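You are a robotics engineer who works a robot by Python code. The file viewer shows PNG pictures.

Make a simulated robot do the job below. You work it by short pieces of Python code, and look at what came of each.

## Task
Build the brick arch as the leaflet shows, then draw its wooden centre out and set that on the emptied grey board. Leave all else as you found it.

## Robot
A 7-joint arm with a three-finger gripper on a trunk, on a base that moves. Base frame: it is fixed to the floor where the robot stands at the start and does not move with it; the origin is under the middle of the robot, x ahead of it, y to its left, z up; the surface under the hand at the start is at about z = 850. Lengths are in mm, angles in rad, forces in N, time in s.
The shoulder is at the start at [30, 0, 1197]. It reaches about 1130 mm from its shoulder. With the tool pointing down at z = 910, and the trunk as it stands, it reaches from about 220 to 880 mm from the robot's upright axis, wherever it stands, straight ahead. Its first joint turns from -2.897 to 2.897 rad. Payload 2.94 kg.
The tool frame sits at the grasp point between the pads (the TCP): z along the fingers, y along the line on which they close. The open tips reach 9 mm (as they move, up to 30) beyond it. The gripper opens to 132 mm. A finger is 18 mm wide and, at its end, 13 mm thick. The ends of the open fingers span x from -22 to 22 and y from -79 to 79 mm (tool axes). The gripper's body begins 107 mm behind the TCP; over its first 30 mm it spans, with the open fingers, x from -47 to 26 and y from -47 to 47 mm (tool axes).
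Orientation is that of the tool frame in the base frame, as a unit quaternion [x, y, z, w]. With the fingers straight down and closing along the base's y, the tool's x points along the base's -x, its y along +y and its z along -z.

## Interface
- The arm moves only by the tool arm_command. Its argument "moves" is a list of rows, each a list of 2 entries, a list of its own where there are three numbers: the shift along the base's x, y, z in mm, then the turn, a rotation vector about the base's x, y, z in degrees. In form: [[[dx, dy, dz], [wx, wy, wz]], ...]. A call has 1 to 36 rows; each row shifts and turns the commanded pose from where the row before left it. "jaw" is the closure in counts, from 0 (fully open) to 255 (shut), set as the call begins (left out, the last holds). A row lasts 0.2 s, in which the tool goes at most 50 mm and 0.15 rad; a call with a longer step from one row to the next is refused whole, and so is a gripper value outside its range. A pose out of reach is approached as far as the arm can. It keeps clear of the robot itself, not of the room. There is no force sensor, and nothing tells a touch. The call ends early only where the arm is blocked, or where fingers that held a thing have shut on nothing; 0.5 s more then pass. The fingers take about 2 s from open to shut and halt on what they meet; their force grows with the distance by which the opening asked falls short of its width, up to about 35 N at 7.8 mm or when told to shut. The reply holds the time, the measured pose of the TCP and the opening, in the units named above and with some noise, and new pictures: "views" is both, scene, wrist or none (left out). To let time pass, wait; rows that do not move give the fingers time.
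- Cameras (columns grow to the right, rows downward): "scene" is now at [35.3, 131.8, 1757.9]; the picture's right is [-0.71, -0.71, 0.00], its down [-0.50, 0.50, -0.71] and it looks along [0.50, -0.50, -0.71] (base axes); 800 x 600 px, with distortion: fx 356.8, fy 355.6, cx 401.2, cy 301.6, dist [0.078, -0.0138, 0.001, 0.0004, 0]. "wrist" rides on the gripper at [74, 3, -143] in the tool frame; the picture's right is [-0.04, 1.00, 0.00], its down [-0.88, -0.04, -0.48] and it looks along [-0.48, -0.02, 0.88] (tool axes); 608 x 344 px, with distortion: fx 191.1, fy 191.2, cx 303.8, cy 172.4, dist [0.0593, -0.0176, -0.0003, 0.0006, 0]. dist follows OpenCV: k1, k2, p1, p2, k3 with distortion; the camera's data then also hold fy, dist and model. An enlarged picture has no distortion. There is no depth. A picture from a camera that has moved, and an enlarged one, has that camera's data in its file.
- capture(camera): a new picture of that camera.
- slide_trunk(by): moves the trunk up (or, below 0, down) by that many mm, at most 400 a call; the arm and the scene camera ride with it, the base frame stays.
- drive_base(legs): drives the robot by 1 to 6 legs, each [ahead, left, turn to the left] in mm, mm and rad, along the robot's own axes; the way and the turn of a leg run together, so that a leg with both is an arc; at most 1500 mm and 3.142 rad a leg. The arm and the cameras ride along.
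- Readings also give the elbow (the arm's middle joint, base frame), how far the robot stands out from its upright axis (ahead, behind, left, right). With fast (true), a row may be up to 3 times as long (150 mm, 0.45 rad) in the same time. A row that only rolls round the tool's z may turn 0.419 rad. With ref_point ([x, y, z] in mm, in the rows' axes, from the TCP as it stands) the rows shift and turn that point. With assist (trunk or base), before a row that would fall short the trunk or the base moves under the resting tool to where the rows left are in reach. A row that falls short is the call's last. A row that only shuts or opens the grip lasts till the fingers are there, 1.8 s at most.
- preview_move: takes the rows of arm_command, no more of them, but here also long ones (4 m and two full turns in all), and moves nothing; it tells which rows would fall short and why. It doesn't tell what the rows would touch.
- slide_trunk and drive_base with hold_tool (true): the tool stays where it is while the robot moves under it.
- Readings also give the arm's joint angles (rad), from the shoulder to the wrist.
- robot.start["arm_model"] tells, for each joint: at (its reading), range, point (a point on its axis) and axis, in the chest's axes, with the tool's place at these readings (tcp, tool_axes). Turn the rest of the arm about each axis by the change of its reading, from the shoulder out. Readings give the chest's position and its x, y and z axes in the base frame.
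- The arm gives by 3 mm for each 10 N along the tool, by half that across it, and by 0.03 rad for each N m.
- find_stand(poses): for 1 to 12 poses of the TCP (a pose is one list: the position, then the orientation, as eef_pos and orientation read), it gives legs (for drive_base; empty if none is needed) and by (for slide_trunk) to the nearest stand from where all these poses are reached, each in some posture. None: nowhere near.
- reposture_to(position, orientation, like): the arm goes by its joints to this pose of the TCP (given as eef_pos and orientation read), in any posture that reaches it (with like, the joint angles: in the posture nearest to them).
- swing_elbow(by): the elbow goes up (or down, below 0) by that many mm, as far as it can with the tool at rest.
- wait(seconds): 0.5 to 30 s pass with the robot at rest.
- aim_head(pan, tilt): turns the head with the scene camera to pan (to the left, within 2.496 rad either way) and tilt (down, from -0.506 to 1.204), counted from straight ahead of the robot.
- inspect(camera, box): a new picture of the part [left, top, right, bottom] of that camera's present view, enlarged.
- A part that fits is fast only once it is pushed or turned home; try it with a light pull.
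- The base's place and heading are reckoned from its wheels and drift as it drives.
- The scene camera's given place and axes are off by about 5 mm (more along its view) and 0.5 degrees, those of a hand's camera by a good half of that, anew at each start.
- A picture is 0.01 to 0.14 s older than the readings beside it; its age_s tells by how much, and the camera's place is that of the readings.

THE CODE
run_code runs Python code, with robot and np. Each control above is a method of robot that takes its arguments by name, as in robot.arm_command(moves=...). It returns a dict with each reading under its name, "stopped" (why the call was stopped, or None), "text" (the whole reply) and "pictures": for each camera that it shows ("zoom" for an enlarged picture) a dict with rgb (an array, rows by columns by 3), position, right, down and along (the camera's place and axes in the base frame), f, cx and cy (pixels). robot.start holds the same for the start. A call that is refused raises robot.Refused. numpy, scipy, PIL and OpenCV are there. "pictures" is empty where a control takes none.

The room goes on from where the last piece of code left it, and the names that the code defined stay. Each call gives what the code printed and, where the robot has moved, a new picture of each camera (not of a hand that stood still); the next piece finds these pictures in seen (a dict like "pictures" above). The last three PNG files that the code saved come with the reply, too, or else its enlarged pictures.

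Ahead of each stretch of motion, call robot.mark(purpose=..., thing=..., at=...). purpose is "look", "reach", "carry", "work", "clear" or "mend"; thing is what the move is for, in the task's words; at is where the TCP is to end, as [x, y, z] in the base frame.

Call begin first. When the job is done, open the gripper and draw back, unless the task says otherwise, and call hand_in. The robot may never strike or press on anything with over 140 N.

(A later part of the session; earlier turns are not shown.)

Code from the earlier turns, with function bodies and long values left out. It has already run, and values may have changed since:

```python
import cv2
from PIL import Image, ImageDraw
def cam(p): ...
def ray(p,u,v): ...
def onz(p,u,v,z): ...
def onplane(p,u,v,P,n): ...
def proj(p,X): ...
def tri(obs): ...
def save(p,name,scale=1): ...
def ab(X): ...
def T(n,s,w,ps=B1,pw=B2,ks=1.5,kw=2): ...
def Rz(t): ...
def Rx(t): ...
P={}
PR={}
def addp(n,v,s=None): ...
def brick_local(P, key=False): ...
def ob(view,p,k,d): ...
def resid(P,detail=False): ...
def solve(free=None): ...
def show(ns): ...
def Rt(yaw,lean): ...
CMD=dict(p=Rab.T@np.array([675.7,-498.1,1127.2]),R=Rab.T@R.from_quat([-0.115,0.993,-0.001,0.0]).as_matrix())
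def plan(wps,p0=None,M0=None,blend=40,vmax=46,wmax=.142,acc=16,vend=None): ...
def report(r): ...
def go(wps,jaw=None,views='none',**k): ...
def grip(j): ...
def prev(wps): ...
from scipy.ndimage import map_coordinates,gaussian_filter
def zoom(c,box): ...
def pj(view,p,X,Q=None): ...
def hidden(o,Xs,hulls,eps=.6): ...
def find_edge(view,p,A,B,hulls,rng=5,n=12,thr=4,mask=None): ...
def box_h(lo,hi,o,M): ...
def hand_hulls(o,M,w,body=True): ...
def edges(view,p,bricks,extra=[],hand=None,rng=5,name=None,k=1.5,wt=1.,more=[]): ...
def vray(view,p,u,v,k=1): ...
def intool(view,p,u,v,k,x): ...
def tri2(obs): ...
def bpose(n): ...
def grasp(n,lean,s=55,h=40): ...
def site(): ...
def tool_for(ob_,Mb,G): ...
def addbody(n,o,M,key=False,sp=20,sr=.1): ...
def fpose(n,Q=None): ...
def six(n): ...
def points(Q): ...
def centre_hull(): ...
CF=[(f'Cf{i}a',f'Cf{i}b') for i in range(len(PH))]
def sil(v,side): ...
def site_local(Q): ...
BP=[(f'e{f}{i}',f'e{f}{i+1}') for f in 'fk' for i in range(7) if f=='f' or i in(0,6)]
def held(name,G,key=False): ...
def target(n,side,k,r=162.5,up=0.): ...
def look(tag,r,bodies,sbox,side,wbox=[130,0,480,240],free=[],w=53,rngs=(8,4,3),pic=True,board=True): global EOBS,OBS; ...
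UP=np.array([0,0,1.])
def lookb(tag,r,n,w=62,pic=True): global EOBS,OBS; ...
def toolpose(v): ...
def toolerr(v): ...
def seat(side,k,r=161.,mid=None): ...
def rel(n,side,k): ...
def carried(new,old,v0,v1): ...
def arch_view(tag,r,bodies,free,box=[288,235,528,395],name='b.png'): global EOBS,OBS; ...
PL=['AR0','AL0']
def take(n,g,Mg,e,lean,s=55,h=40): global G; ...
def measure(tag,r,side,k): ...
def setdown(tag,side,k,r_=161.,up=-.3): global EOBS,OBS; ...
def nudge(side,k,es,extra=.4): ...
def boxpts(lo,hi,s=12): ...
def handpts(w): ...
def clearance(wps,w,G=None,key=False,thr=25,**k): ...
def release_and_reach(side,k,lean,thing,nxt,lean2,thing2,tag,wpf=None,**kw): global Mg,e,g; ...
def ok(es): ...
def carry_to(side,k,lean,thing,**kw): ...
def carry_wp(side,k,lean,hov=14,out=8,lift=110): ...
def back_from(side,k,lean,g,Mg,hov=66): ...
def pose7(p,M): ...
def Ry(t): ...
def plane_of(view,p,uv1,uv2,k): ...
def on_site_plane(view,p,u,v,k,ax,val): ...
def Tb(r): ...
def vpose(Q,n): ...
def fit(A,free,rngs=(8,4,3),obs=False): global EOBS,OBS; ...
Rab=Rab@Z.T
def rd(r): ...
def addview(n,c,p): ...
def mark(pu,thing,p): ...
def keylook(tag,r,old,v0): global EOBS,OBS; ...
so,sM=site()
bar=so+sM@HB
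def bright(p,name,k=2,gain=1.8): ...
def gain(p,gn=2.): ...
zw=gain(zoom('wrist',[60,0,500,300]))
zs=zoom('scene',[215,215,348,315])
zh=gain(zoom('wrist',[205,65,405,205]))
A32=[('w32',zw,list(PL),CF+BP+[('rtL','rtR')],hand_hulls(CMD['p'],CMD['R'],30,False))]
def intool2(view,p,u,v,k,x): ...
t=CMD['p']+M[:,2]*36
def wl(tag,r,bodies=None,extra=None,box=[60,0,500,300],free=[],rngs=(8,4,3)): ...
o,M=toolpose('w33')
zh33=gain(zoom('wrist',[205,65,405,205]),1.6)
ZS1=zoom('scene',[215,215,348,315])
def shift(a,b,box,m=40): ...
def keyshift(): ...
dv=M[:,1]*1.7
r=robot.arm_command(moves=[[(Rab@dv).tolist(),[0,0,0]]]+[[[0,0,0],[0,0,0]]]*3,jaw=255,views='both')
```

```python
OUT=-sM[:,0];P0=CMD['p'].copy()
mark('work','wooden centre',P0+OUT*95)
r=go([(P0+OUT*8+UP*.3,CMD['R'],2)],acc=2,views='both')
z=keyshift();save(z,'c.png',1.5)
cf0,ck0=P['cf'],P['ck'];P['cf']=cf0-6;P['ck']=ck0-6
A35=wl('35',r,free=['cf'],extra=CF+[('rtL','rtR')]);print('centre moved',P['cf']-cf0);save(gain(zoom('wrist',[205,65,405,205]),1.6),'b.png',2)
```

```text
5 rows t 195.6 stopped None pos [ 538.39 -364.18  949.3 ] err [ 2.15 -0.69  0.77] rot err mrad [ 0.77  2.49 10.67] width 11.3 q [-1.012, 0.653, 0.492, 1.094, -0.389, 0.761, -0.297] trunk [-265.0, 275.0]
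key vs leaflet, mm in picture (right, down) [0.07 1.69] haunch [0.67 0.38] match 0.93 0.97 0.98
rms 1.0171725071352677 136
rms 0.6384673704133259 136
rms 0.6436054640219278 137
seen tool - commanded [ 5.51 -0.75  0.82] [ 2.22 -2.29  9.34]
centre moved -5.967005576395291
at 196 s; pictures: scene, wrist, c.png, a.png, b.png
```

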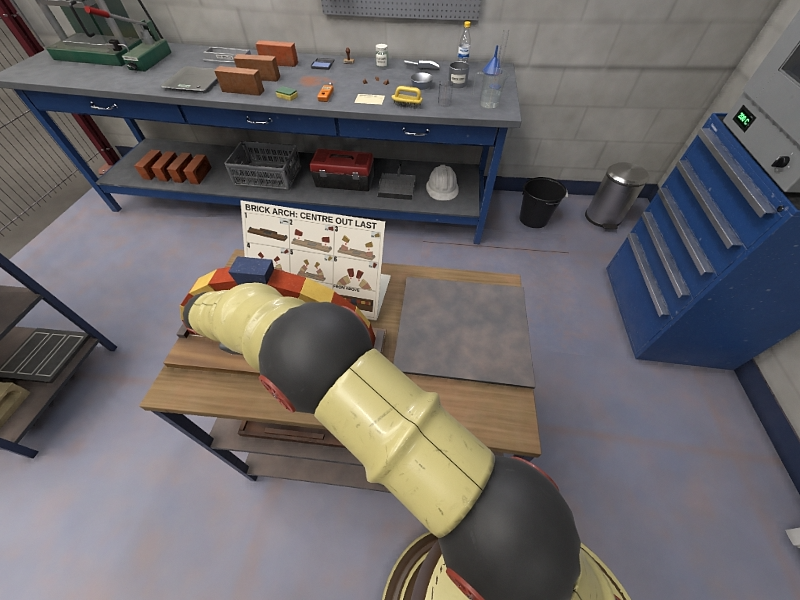

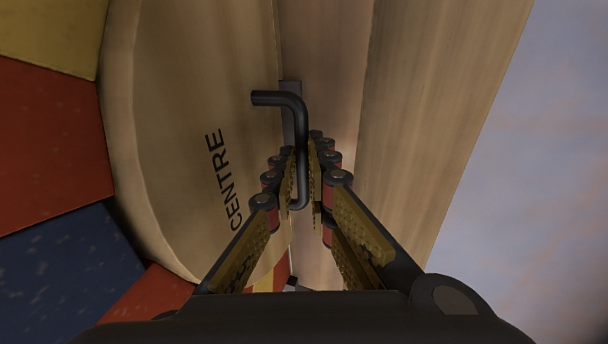

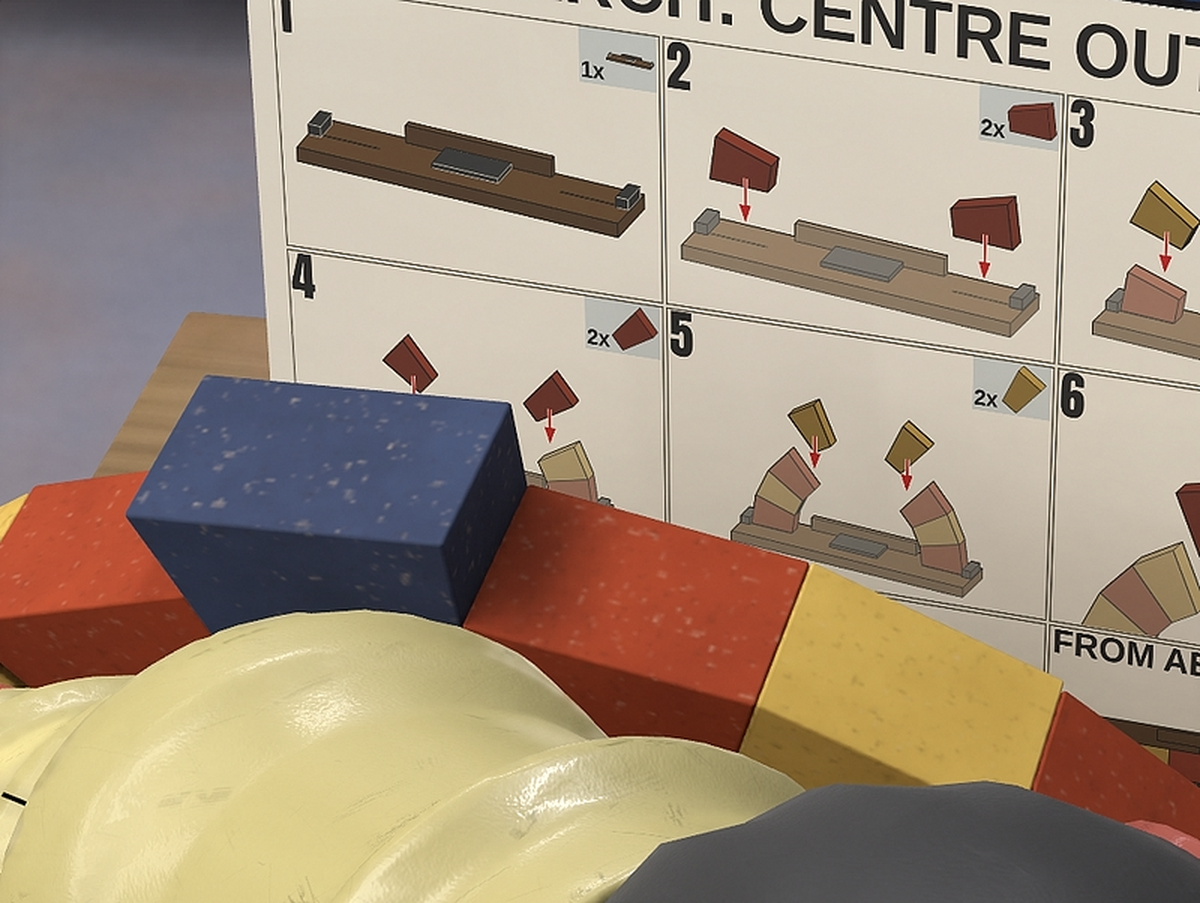

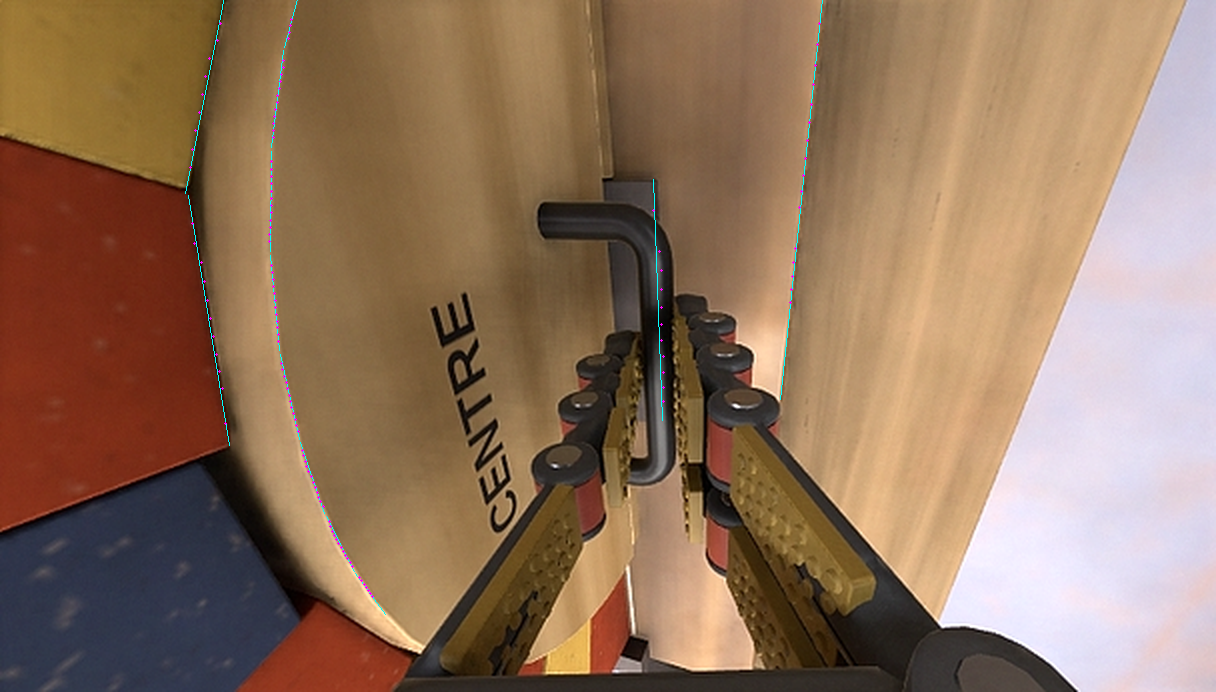

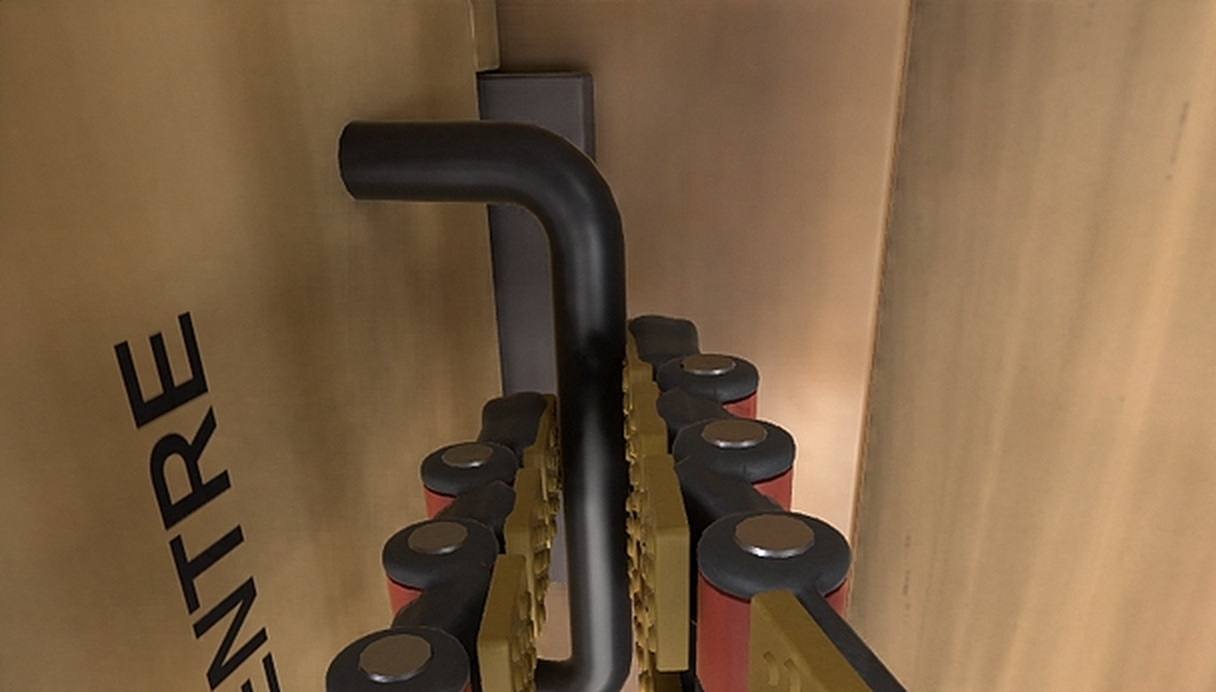

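```python
def about_bar(dM,dp):
    b=CMD['p']+CMD['R'][:,2]*11.5;return b+dM@(CMD['p']-b)+dp,dM@CMD['R']
t,Mt=about_bar(Rz(-.004)@Ry(.022),OUT*3+UP*.3)
r=go([(t,Mt,2)],acc=2,views='both')
def status(tag,r,guess):
    z=keyshift();save(z,'c.png',1.)
    P['cf']=cf0-guess;P['ck']=ck0-guess;PR['cf']=(P['cf'],10)
    A=wl(tag,r,free=['cf'],extra=CF);print('centre moved',P['cf']-cf0);save(gain(zoom('wrist',[205,65,405,205]),1.6),'b.png',2)
status('36',r,9)
```

```text
4 rows t 196.7 stopped None pos [ 535.31 -364.18  948.5 ] err [ 1.83 -0.72 -0.4 ] rot err mrad [-3.49 -0.26 10.84] width 11.3 q [-1.012, 0.658, 0.483, 1.089, -0.361, 0.778, -0.318] trunk [-265.0, 275.0]
key vs leaflet, mm in picture (right, down) [-0.21  2.46] haunch [0.85 0.34] match 0.89 0.98 0.97
rms 0.523804198940696 72
rms 0.5801555904599315 118
rms 0.5799703893432904 122
seen tool - commanded [ 4.55 -0.71  0.91] [-3.5  -4.07 14.56]
centre moved -9.225644800706322
at 197 s; pictures: scene, wrist, c.png, a.png, b.png
```

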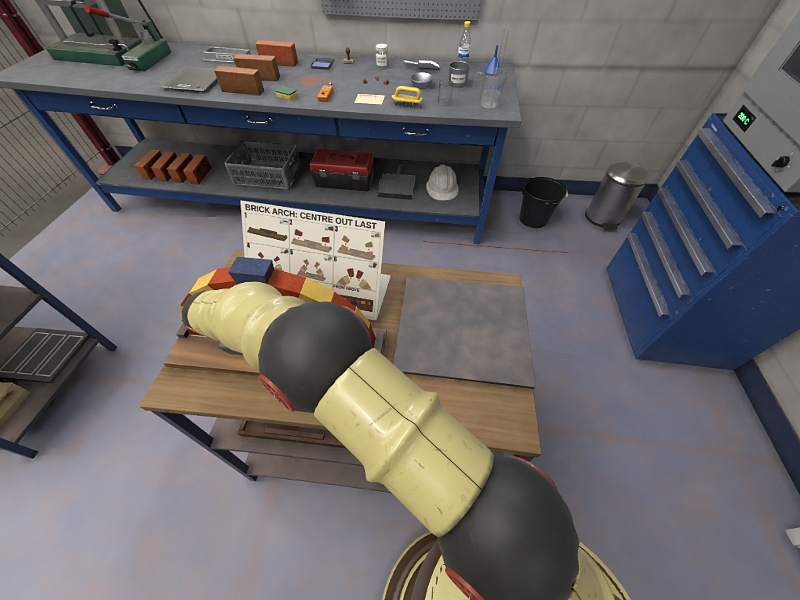

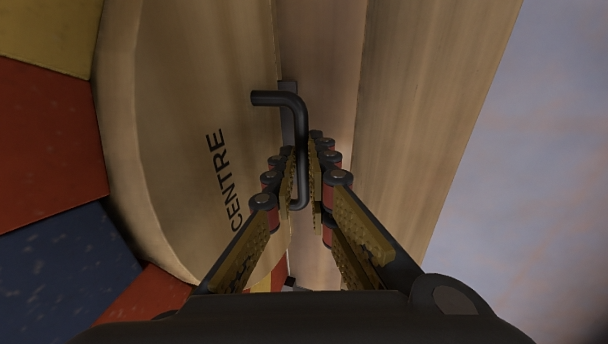

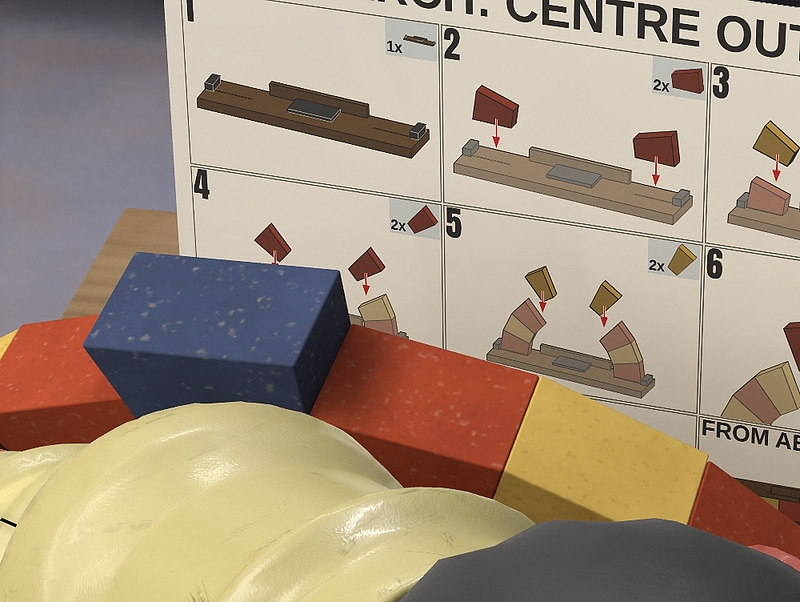

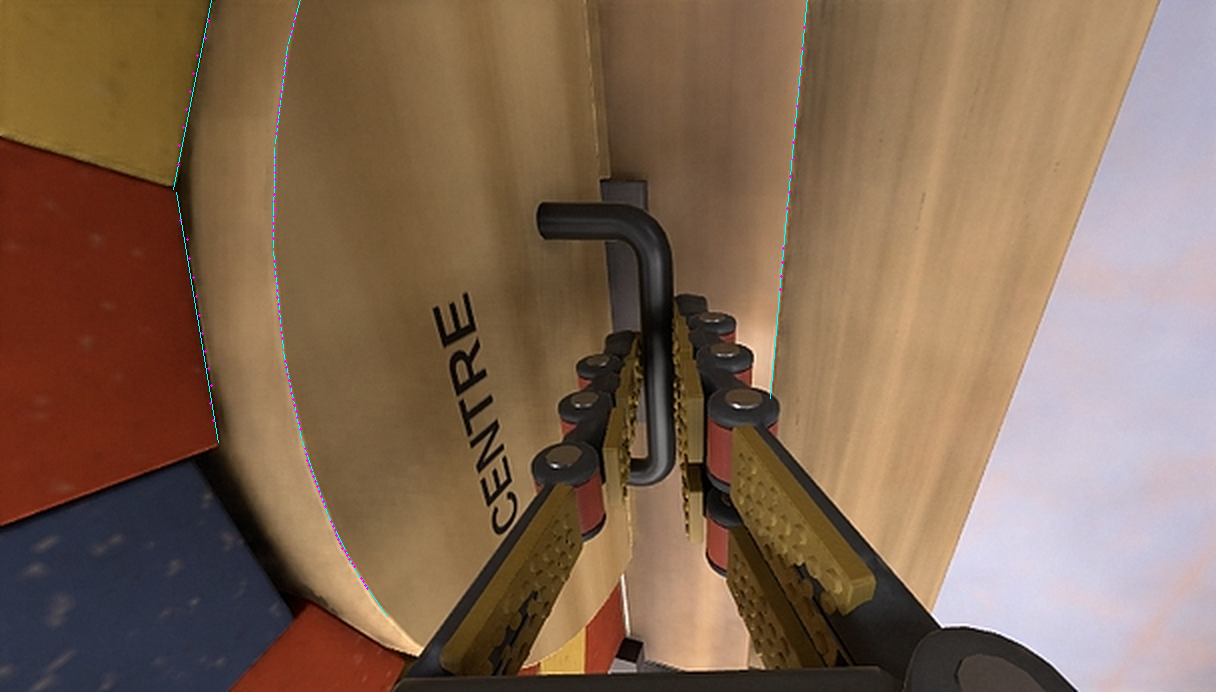

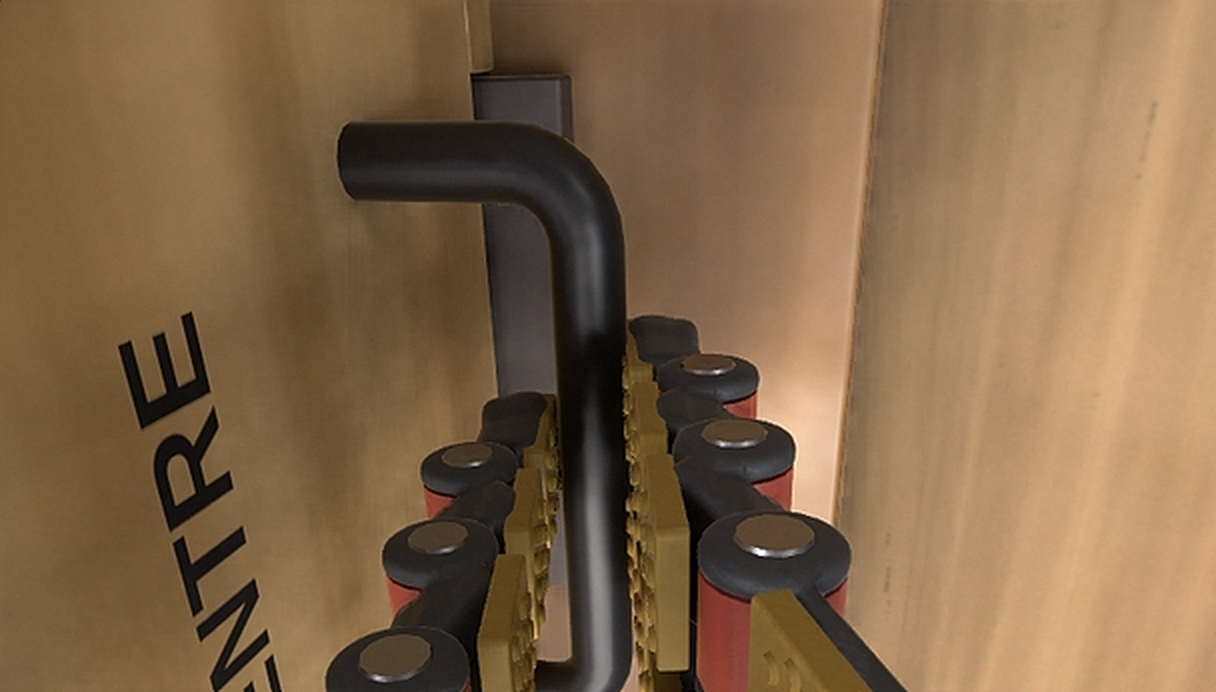

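```python
z=zoom('scene',[215,215,348,315])
for nme,b in dict(leafA=(190,60,440,220),leafB=(460,60,700,230),leafC=(480,260,690,350),table=(100,190,185,240),keyL=(125,240,165,275),keyR=(320,258,350,285),keyFL=(80,320,110,355),r4=(515,372,560,400),r3=(680,450,730,480),l4=(5,312,50,345)).items():
    print(nme,*shift(ZS1,z,b,m=15))
c_=Image.new('RGB',(1200,900))
for i,p_ in enumerate((ZS1,z)): c_.paste(Image.fromarray(p_['rgb'][200:500]).resize((1200,450),Image.LANCZOS),(0,450*i))
c_.save('a.png')
zl=gain(zoom('wrist',[230,235,331,295]),1.6);save(zl,'b.png',2)
zr=zoom('scene',[160,240,395,380]);save(zr,'c.png',1.5)
```

```text
leafA [-3.19  0.14] 0.9785813689231873
leafB [-2.35  0.32] 0.9416142702102661
leafC [-1.93  0.72] 0.957348644733429
table [-3.07 -0.1 ] 0.988825261592865
keyL [-4.12  5.78] 0.9815568923950195
keyR [-3.16  5.95] 0.984189510345459
keyFL [-3.93  6.86] 0.9836132526397705
r4 [-1.34  1.  ] 0.9175081849098206
r3 [-1.41  3.15] 0.9804661870002747
l4 [-5.  3.] 0.9819201827049255
at 197 s; pictures: a.png, b.png, c.png
```

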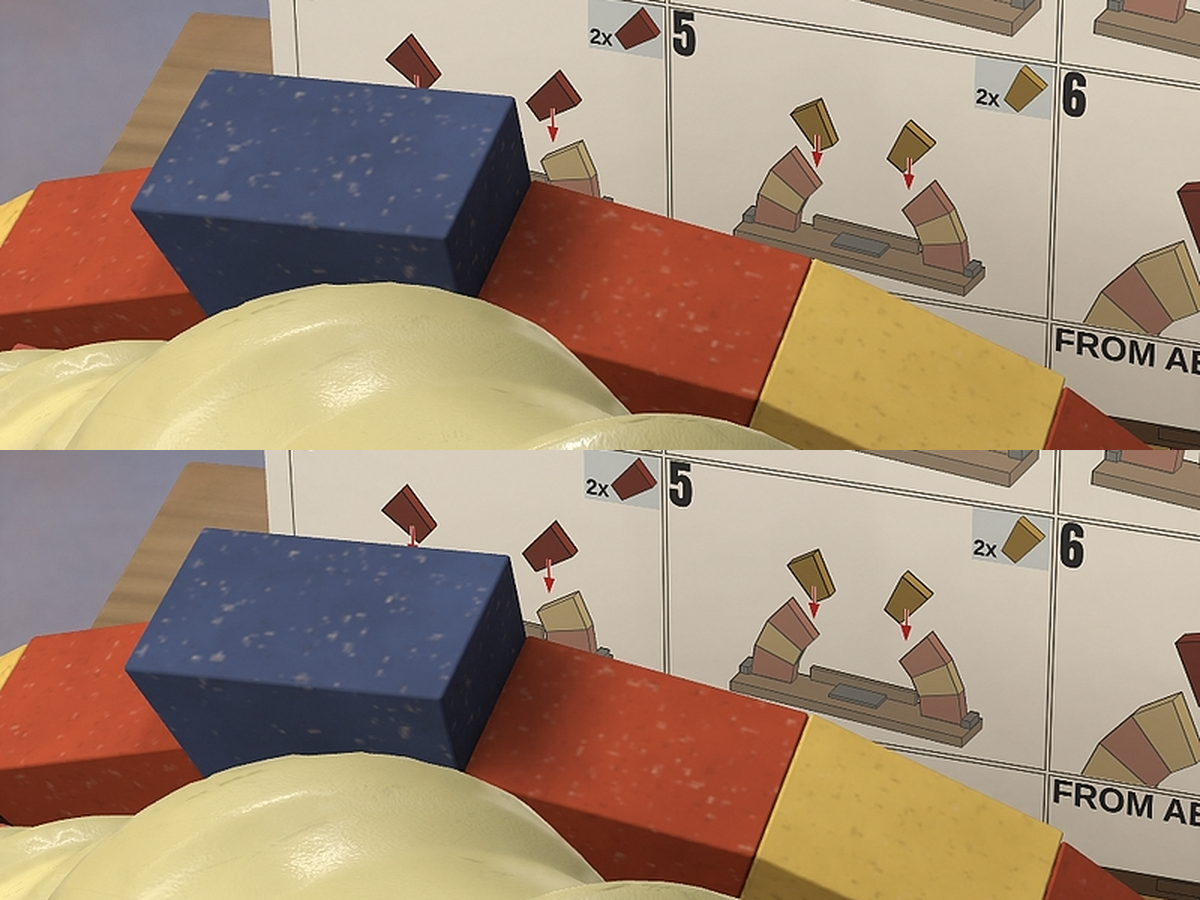

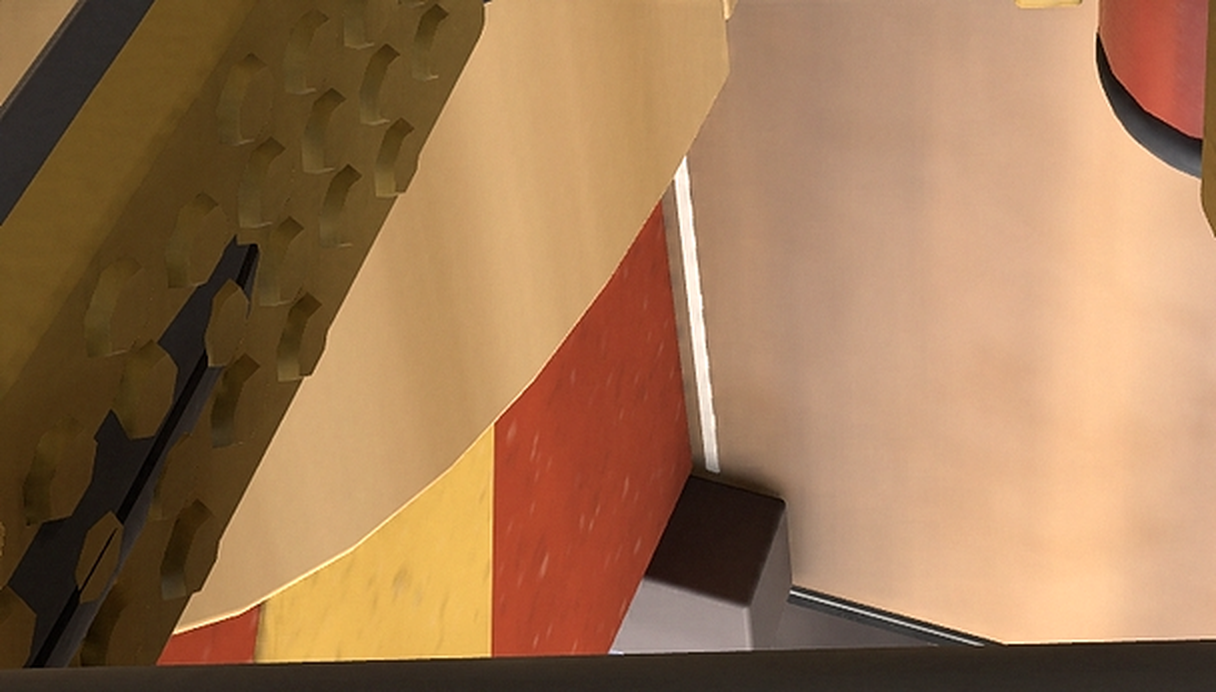

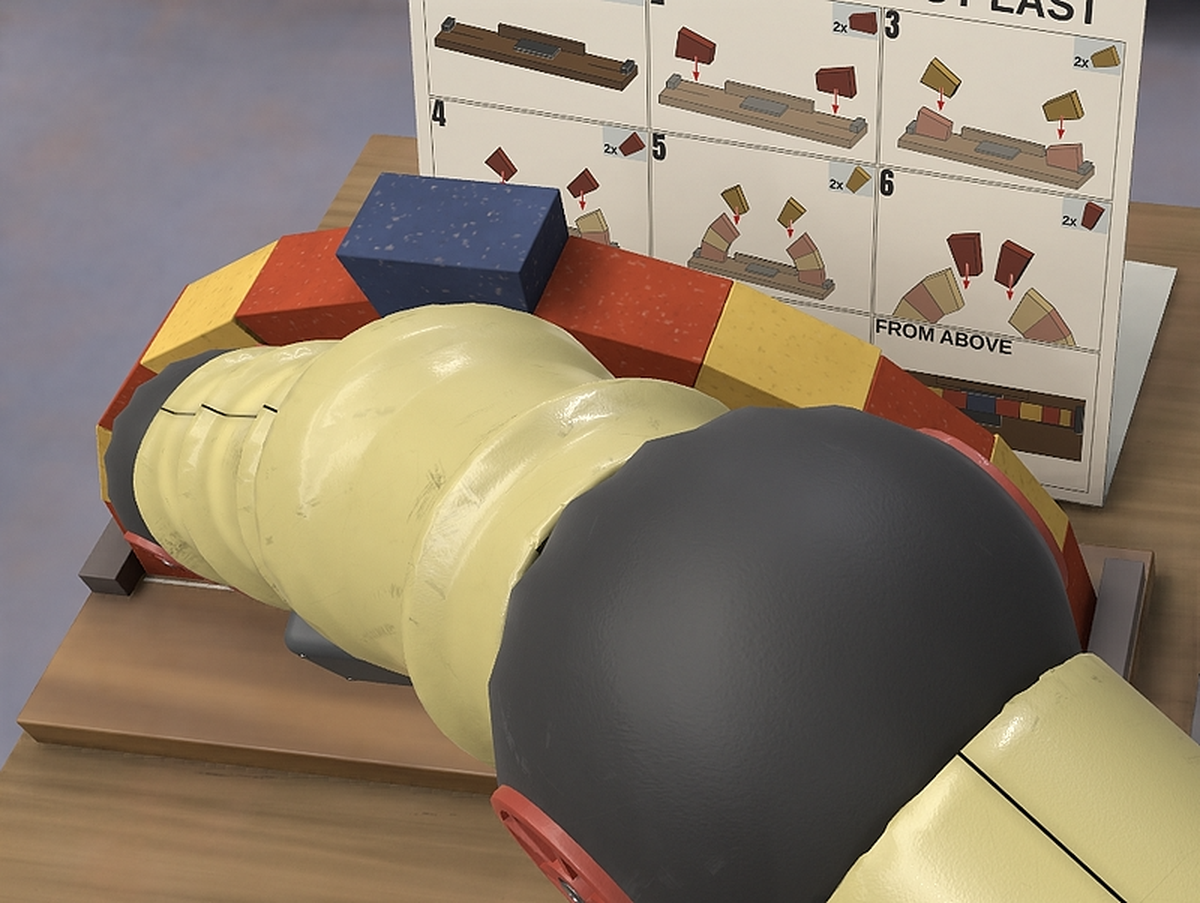

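```python
def hp(p):
    g_=p['rgb'].astype(np.float32).mean(2);h=gaussian_filter(g_,.8)-gaussian_filter(g_,4);return dict(rgb=np.repeat(np.clip(128+6*h,0,255).astype(np.uint8)[...,None],3,2))
ZH=[ZS1,z]
def track(z):
    a,b=hp(ZS1),hp(z);src=[];dst=[]
    for bx in[(190,60,440,220),(460,60,700,230),(480,260,690,350),(100,190,185,240),(700,340,780,440)]:
        s,c=shift(ZS1,z,bx,m=18);cen=np.array([bx[0]+bx[2],bx[1]+bx[3]])/2;src.append([*cen,1]);dst.append(s)
    Aff=np.linalg.lstsq(np.array(src),np.array(dst),rcond=None)[0];out=[]
    for nme,bx in dict(key=(145,268,300,335),R4=(375,375,500,425),R3=(545,430,640,465),L4=(20,335,75,385)).items():
        s,c=shift(a,b,bx,m=18);cen=np.array([bx[0]+bx[2],bx[1]+bx[3]])/2;s=s-np.array([*cen,1])@Aff
        out.append(f'{nme} px {s} ({c:.2f}) toward,down mm {np.linalg.solve([[-1.04,.9],[1.84,1.9]],s)}')
    print('\n'.join(out))
track(z)
r=go([(CMD['p']+OUT*8,CMD['R'],3)],acc=3,views='both')
status('37',r,17);z=zoom('scene',[215,215,348,315]);ZH.append(z);track(z)
```

```text
key px [-1.1   6.37] (0.93) toward,down mm [2.15 1.27]
R4 px [-0.68  3.47] (0.95) toward,down mm [1.21 0.65]
R3 px [-0.34  2.82] (0.92) toward,down mm [0.87 0.64]
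L4 px [-1.49  3.13] (0.91) toward,down mm [1.55 0.14]
3 rows t 197.7 stopped None pos [ 526.97 -362.97  949.5 ] err [1.49 0.44 0.6 ] rot err mrad [1.59 3.36 8.75] width 11.3 q [-1.021, 0.646, 0.49, 1.103, -0.361, 0.773, -0.302] trunk [-265.0, 275.0]
key vs leaflet, mm in picture (right, down) [-0.26  3.19] haunch [0.68 0.31] match 0.9 0.96 0.95
rms 1.3041179540974681 71
rms 0.7730591912811351 77
rms 0.728387971041223 110
seen tool - commanded [ 2.38 -0.65  0.74] [-2.27 -0.18 12.04]
centre moved -19.901455855285462
key px [-0.07  8.58] (0.95) toward,down mm [2.16 2.42]
R4 px [0.2  3.59] (0.91) toward,down mm [0.78 1.13]
R3 px [0.54 2.85] (0.93) toward,down mm [0.42 1.09]
L4 px [-1.4   3.45] (0.94) toward,down mm [1.59 0.28]
at 198 s; pictures: scene, wrist, c.png, a.png, b.png
```

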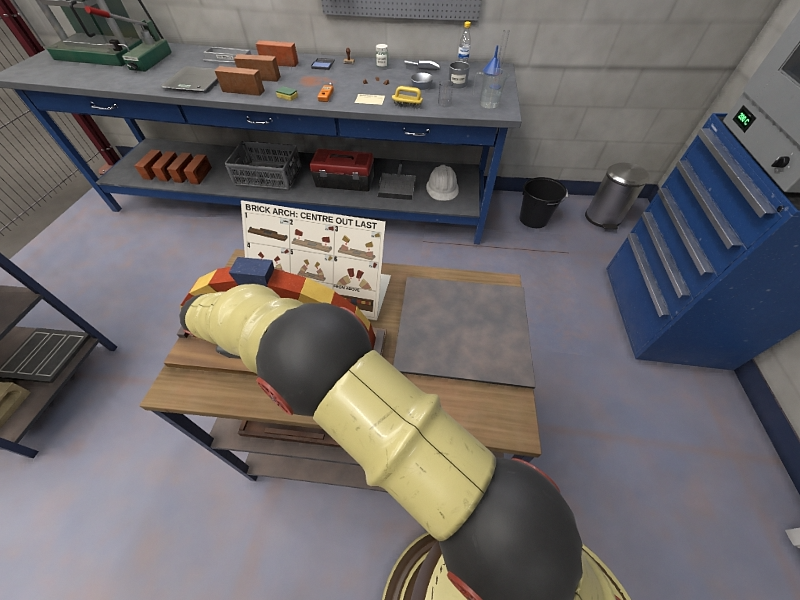

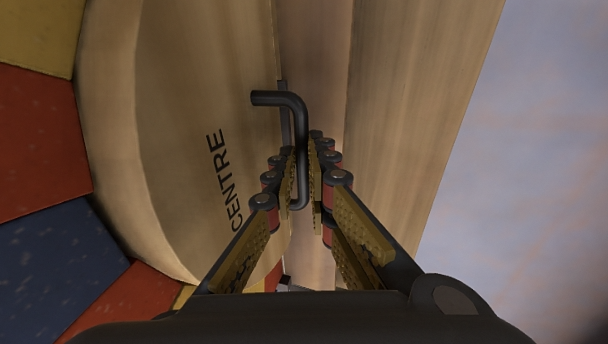

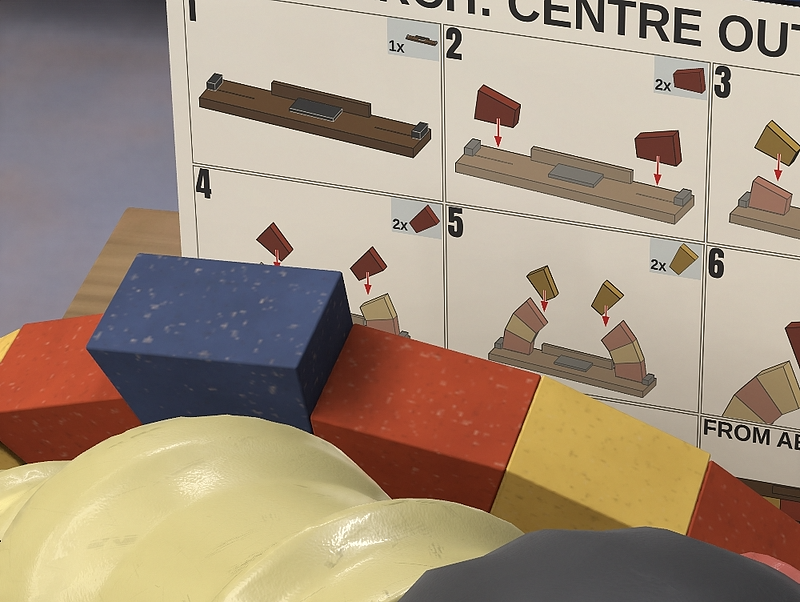

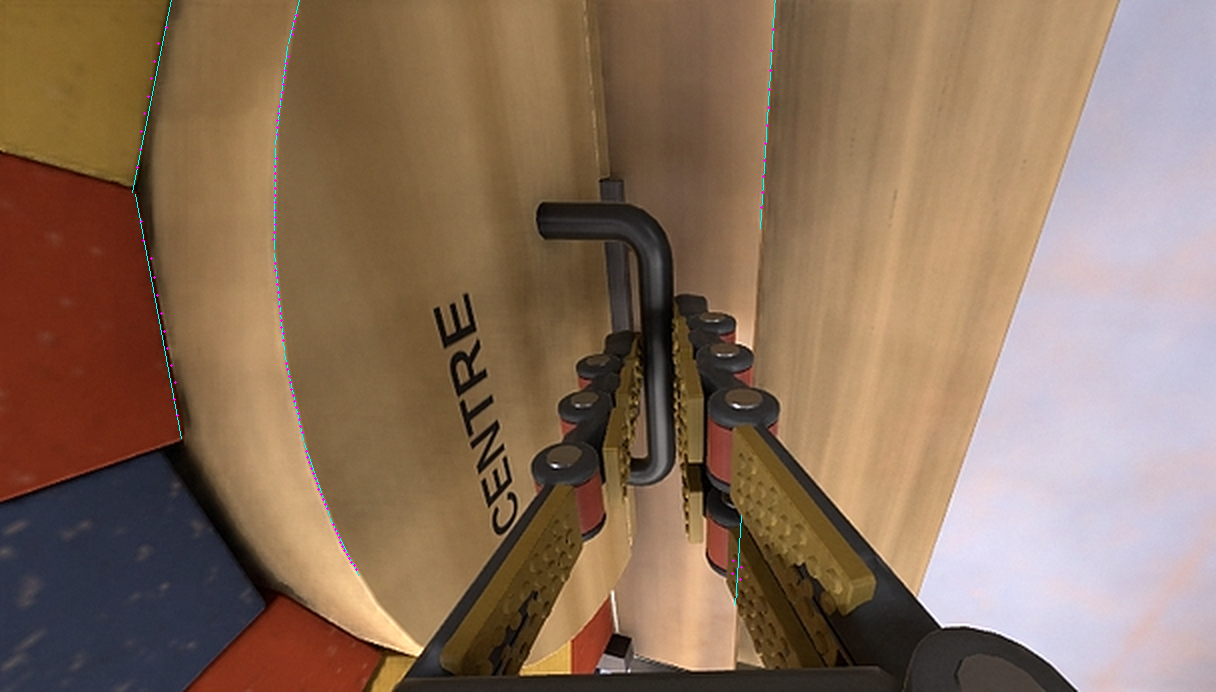

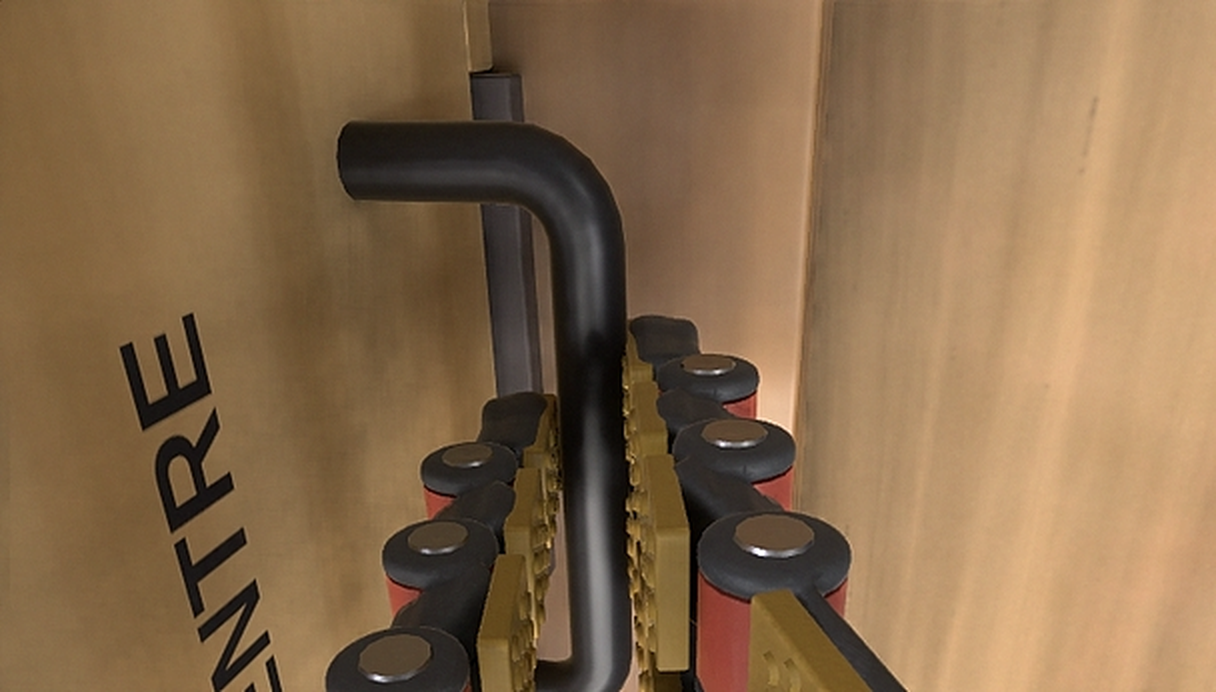

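```python
r=go([(CMD['p']+OUT*20,CMD['R'],4)],acc=3,views='both')
status('38',r,39);z=zoom('scene',[215,215,348,315]);ZH.append(z);track(z)
```

```text
6 rows t 199.3 stopped None pos [ 502.36 -363.33  948.6 ] err [-3.13 -0.03 -0.3 ] rot err mrad [-1.45 -1.92  5.46] width 11.3 q [-1.047, 0.616, 0.51, 1.134, -0.377, 0.763, -0.26] trunk [-265.0, 275.0]
key vs leaflet, mm in picture (right, down) [-0.22  3.56] haunch [0.59 0.23] match 0.89 0.98 0.96
rms 0.7413629633088492 71
rms 0.7499906033587935 110
rms 0.7419267035793615 124
seen tool - commanded [ 1.08 -0.42  0.97] [-2.71 -7.27 13.23]
centre moved -40.759403423225685
key px [ 0.8  13.88] (0.92) toward,down mm [3.02 4.38]
R4 px [0.72 6.28] (0.96) toward,down mm [1.18 2.16]
R3 px [0.95 4.56] (0.90) toward,down mm [0.63 1.79]
L4 px [-0.92  9.61] (0.92) toward,down mm [2.86 2.29]
at 199 s; pictures: scene, wrist, c.png, a.png, b.png
```

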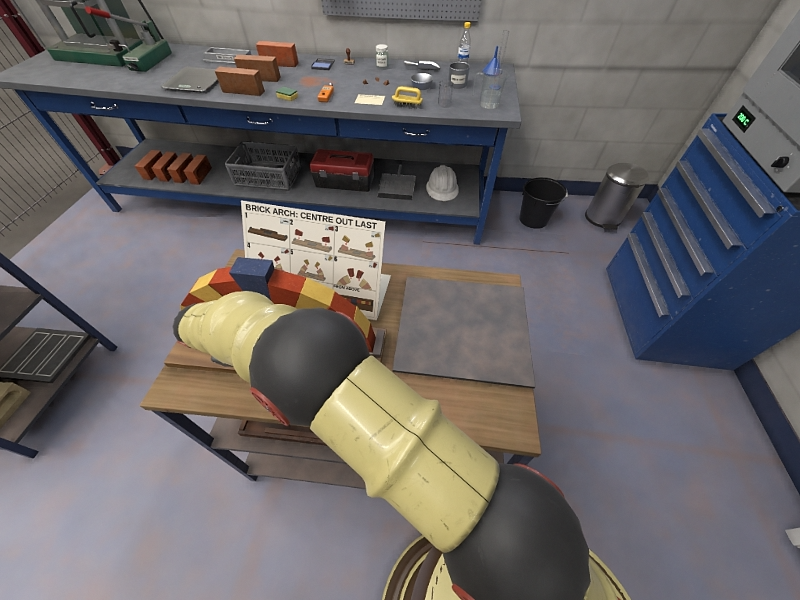

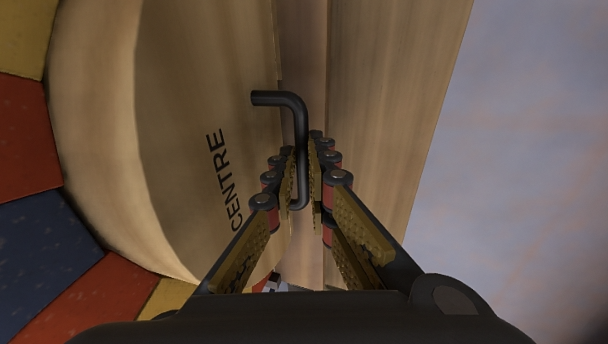

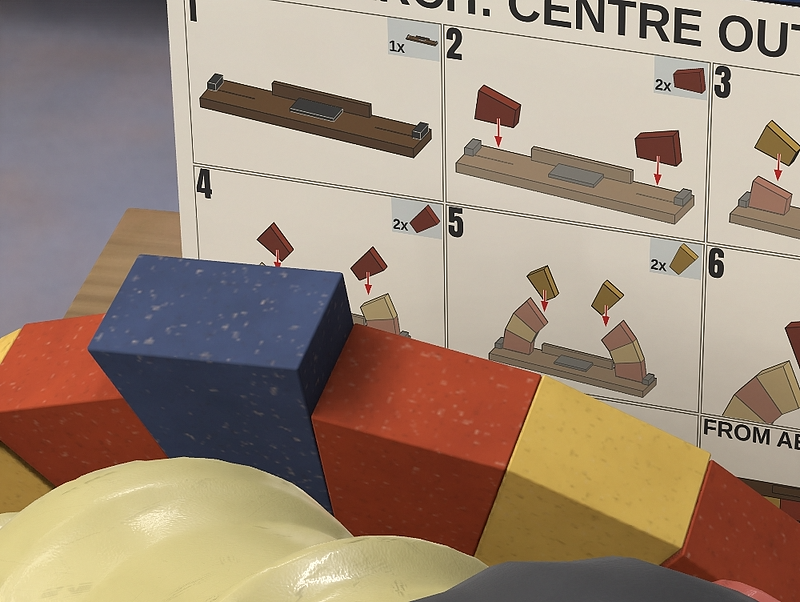

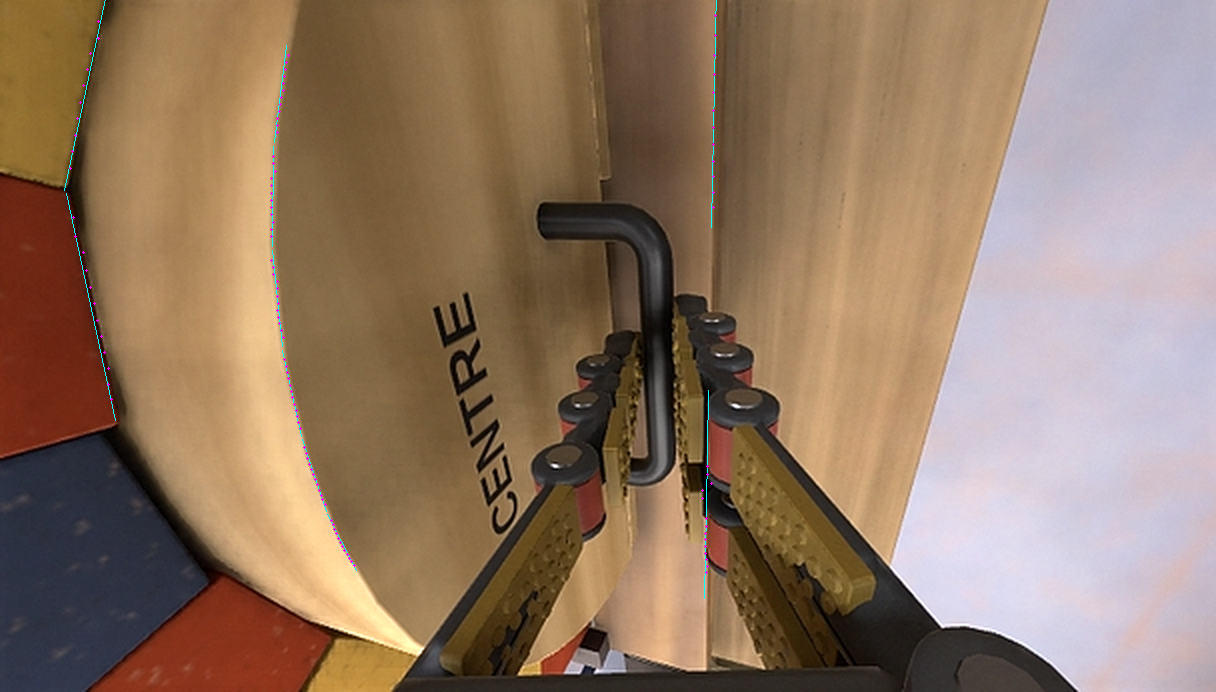

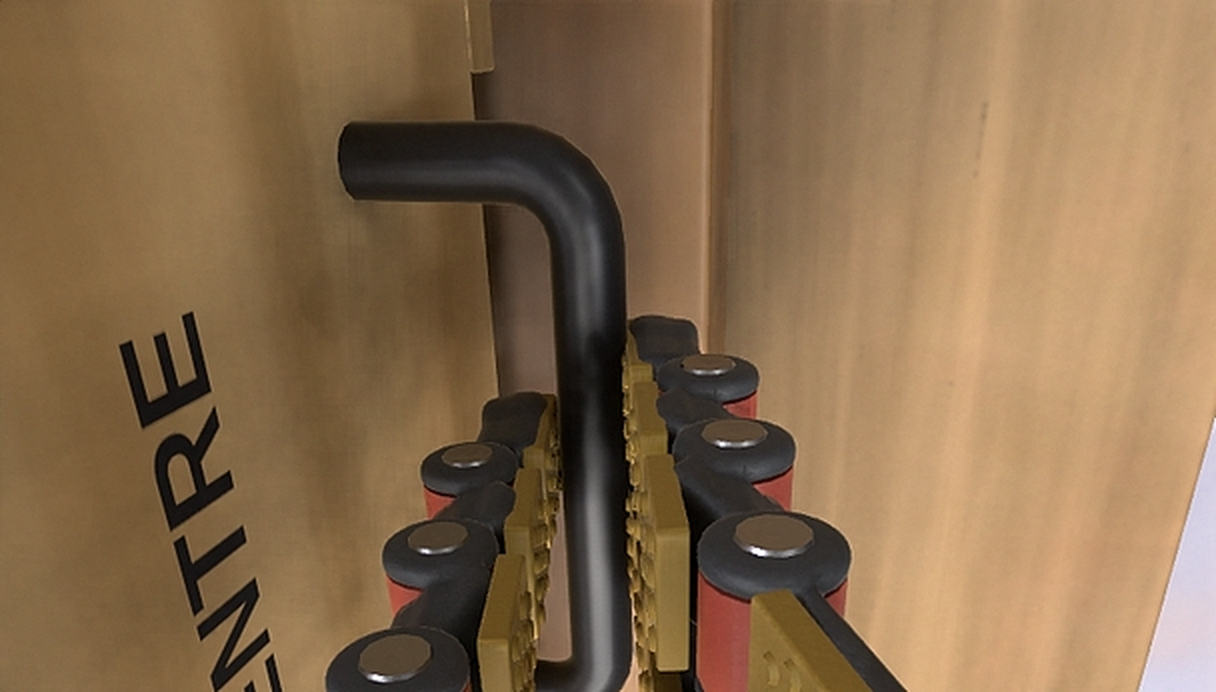

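```python
p=CMD['p']
r=go([(p+OUT*24,CMD['R'],4),(p+OUT*54,CMD['R'],10)],acc=3,blend=1,views='both')
z=keyshift();save(zoom('scene',[140,240,395,400]),'a.png',1.5);ZB0=gain(zoom('wrist',[130,30,430,260]),1.6);save(ZB0,'b.png',2)
```

```text
11 rows t 201.8 stopped None pos [ 450.82 -362.49  948.6 ] err [-0.66  0.51 -0.3 ] rot err mrad [-5.3   2.98  6.15] width 11.3 q [-1.115, 0.552, 0.546, 1.204, -0.393, 0.745, -0.173] trunk [-265.0, 275.0]
key vs leaflet, mm in picture (right, down) [-0.19  3.69] haunch [0.62 0.22] match 0.86 0.96 0.96
at 202 s; pictures: scene, wrist, a.png, b.png
```

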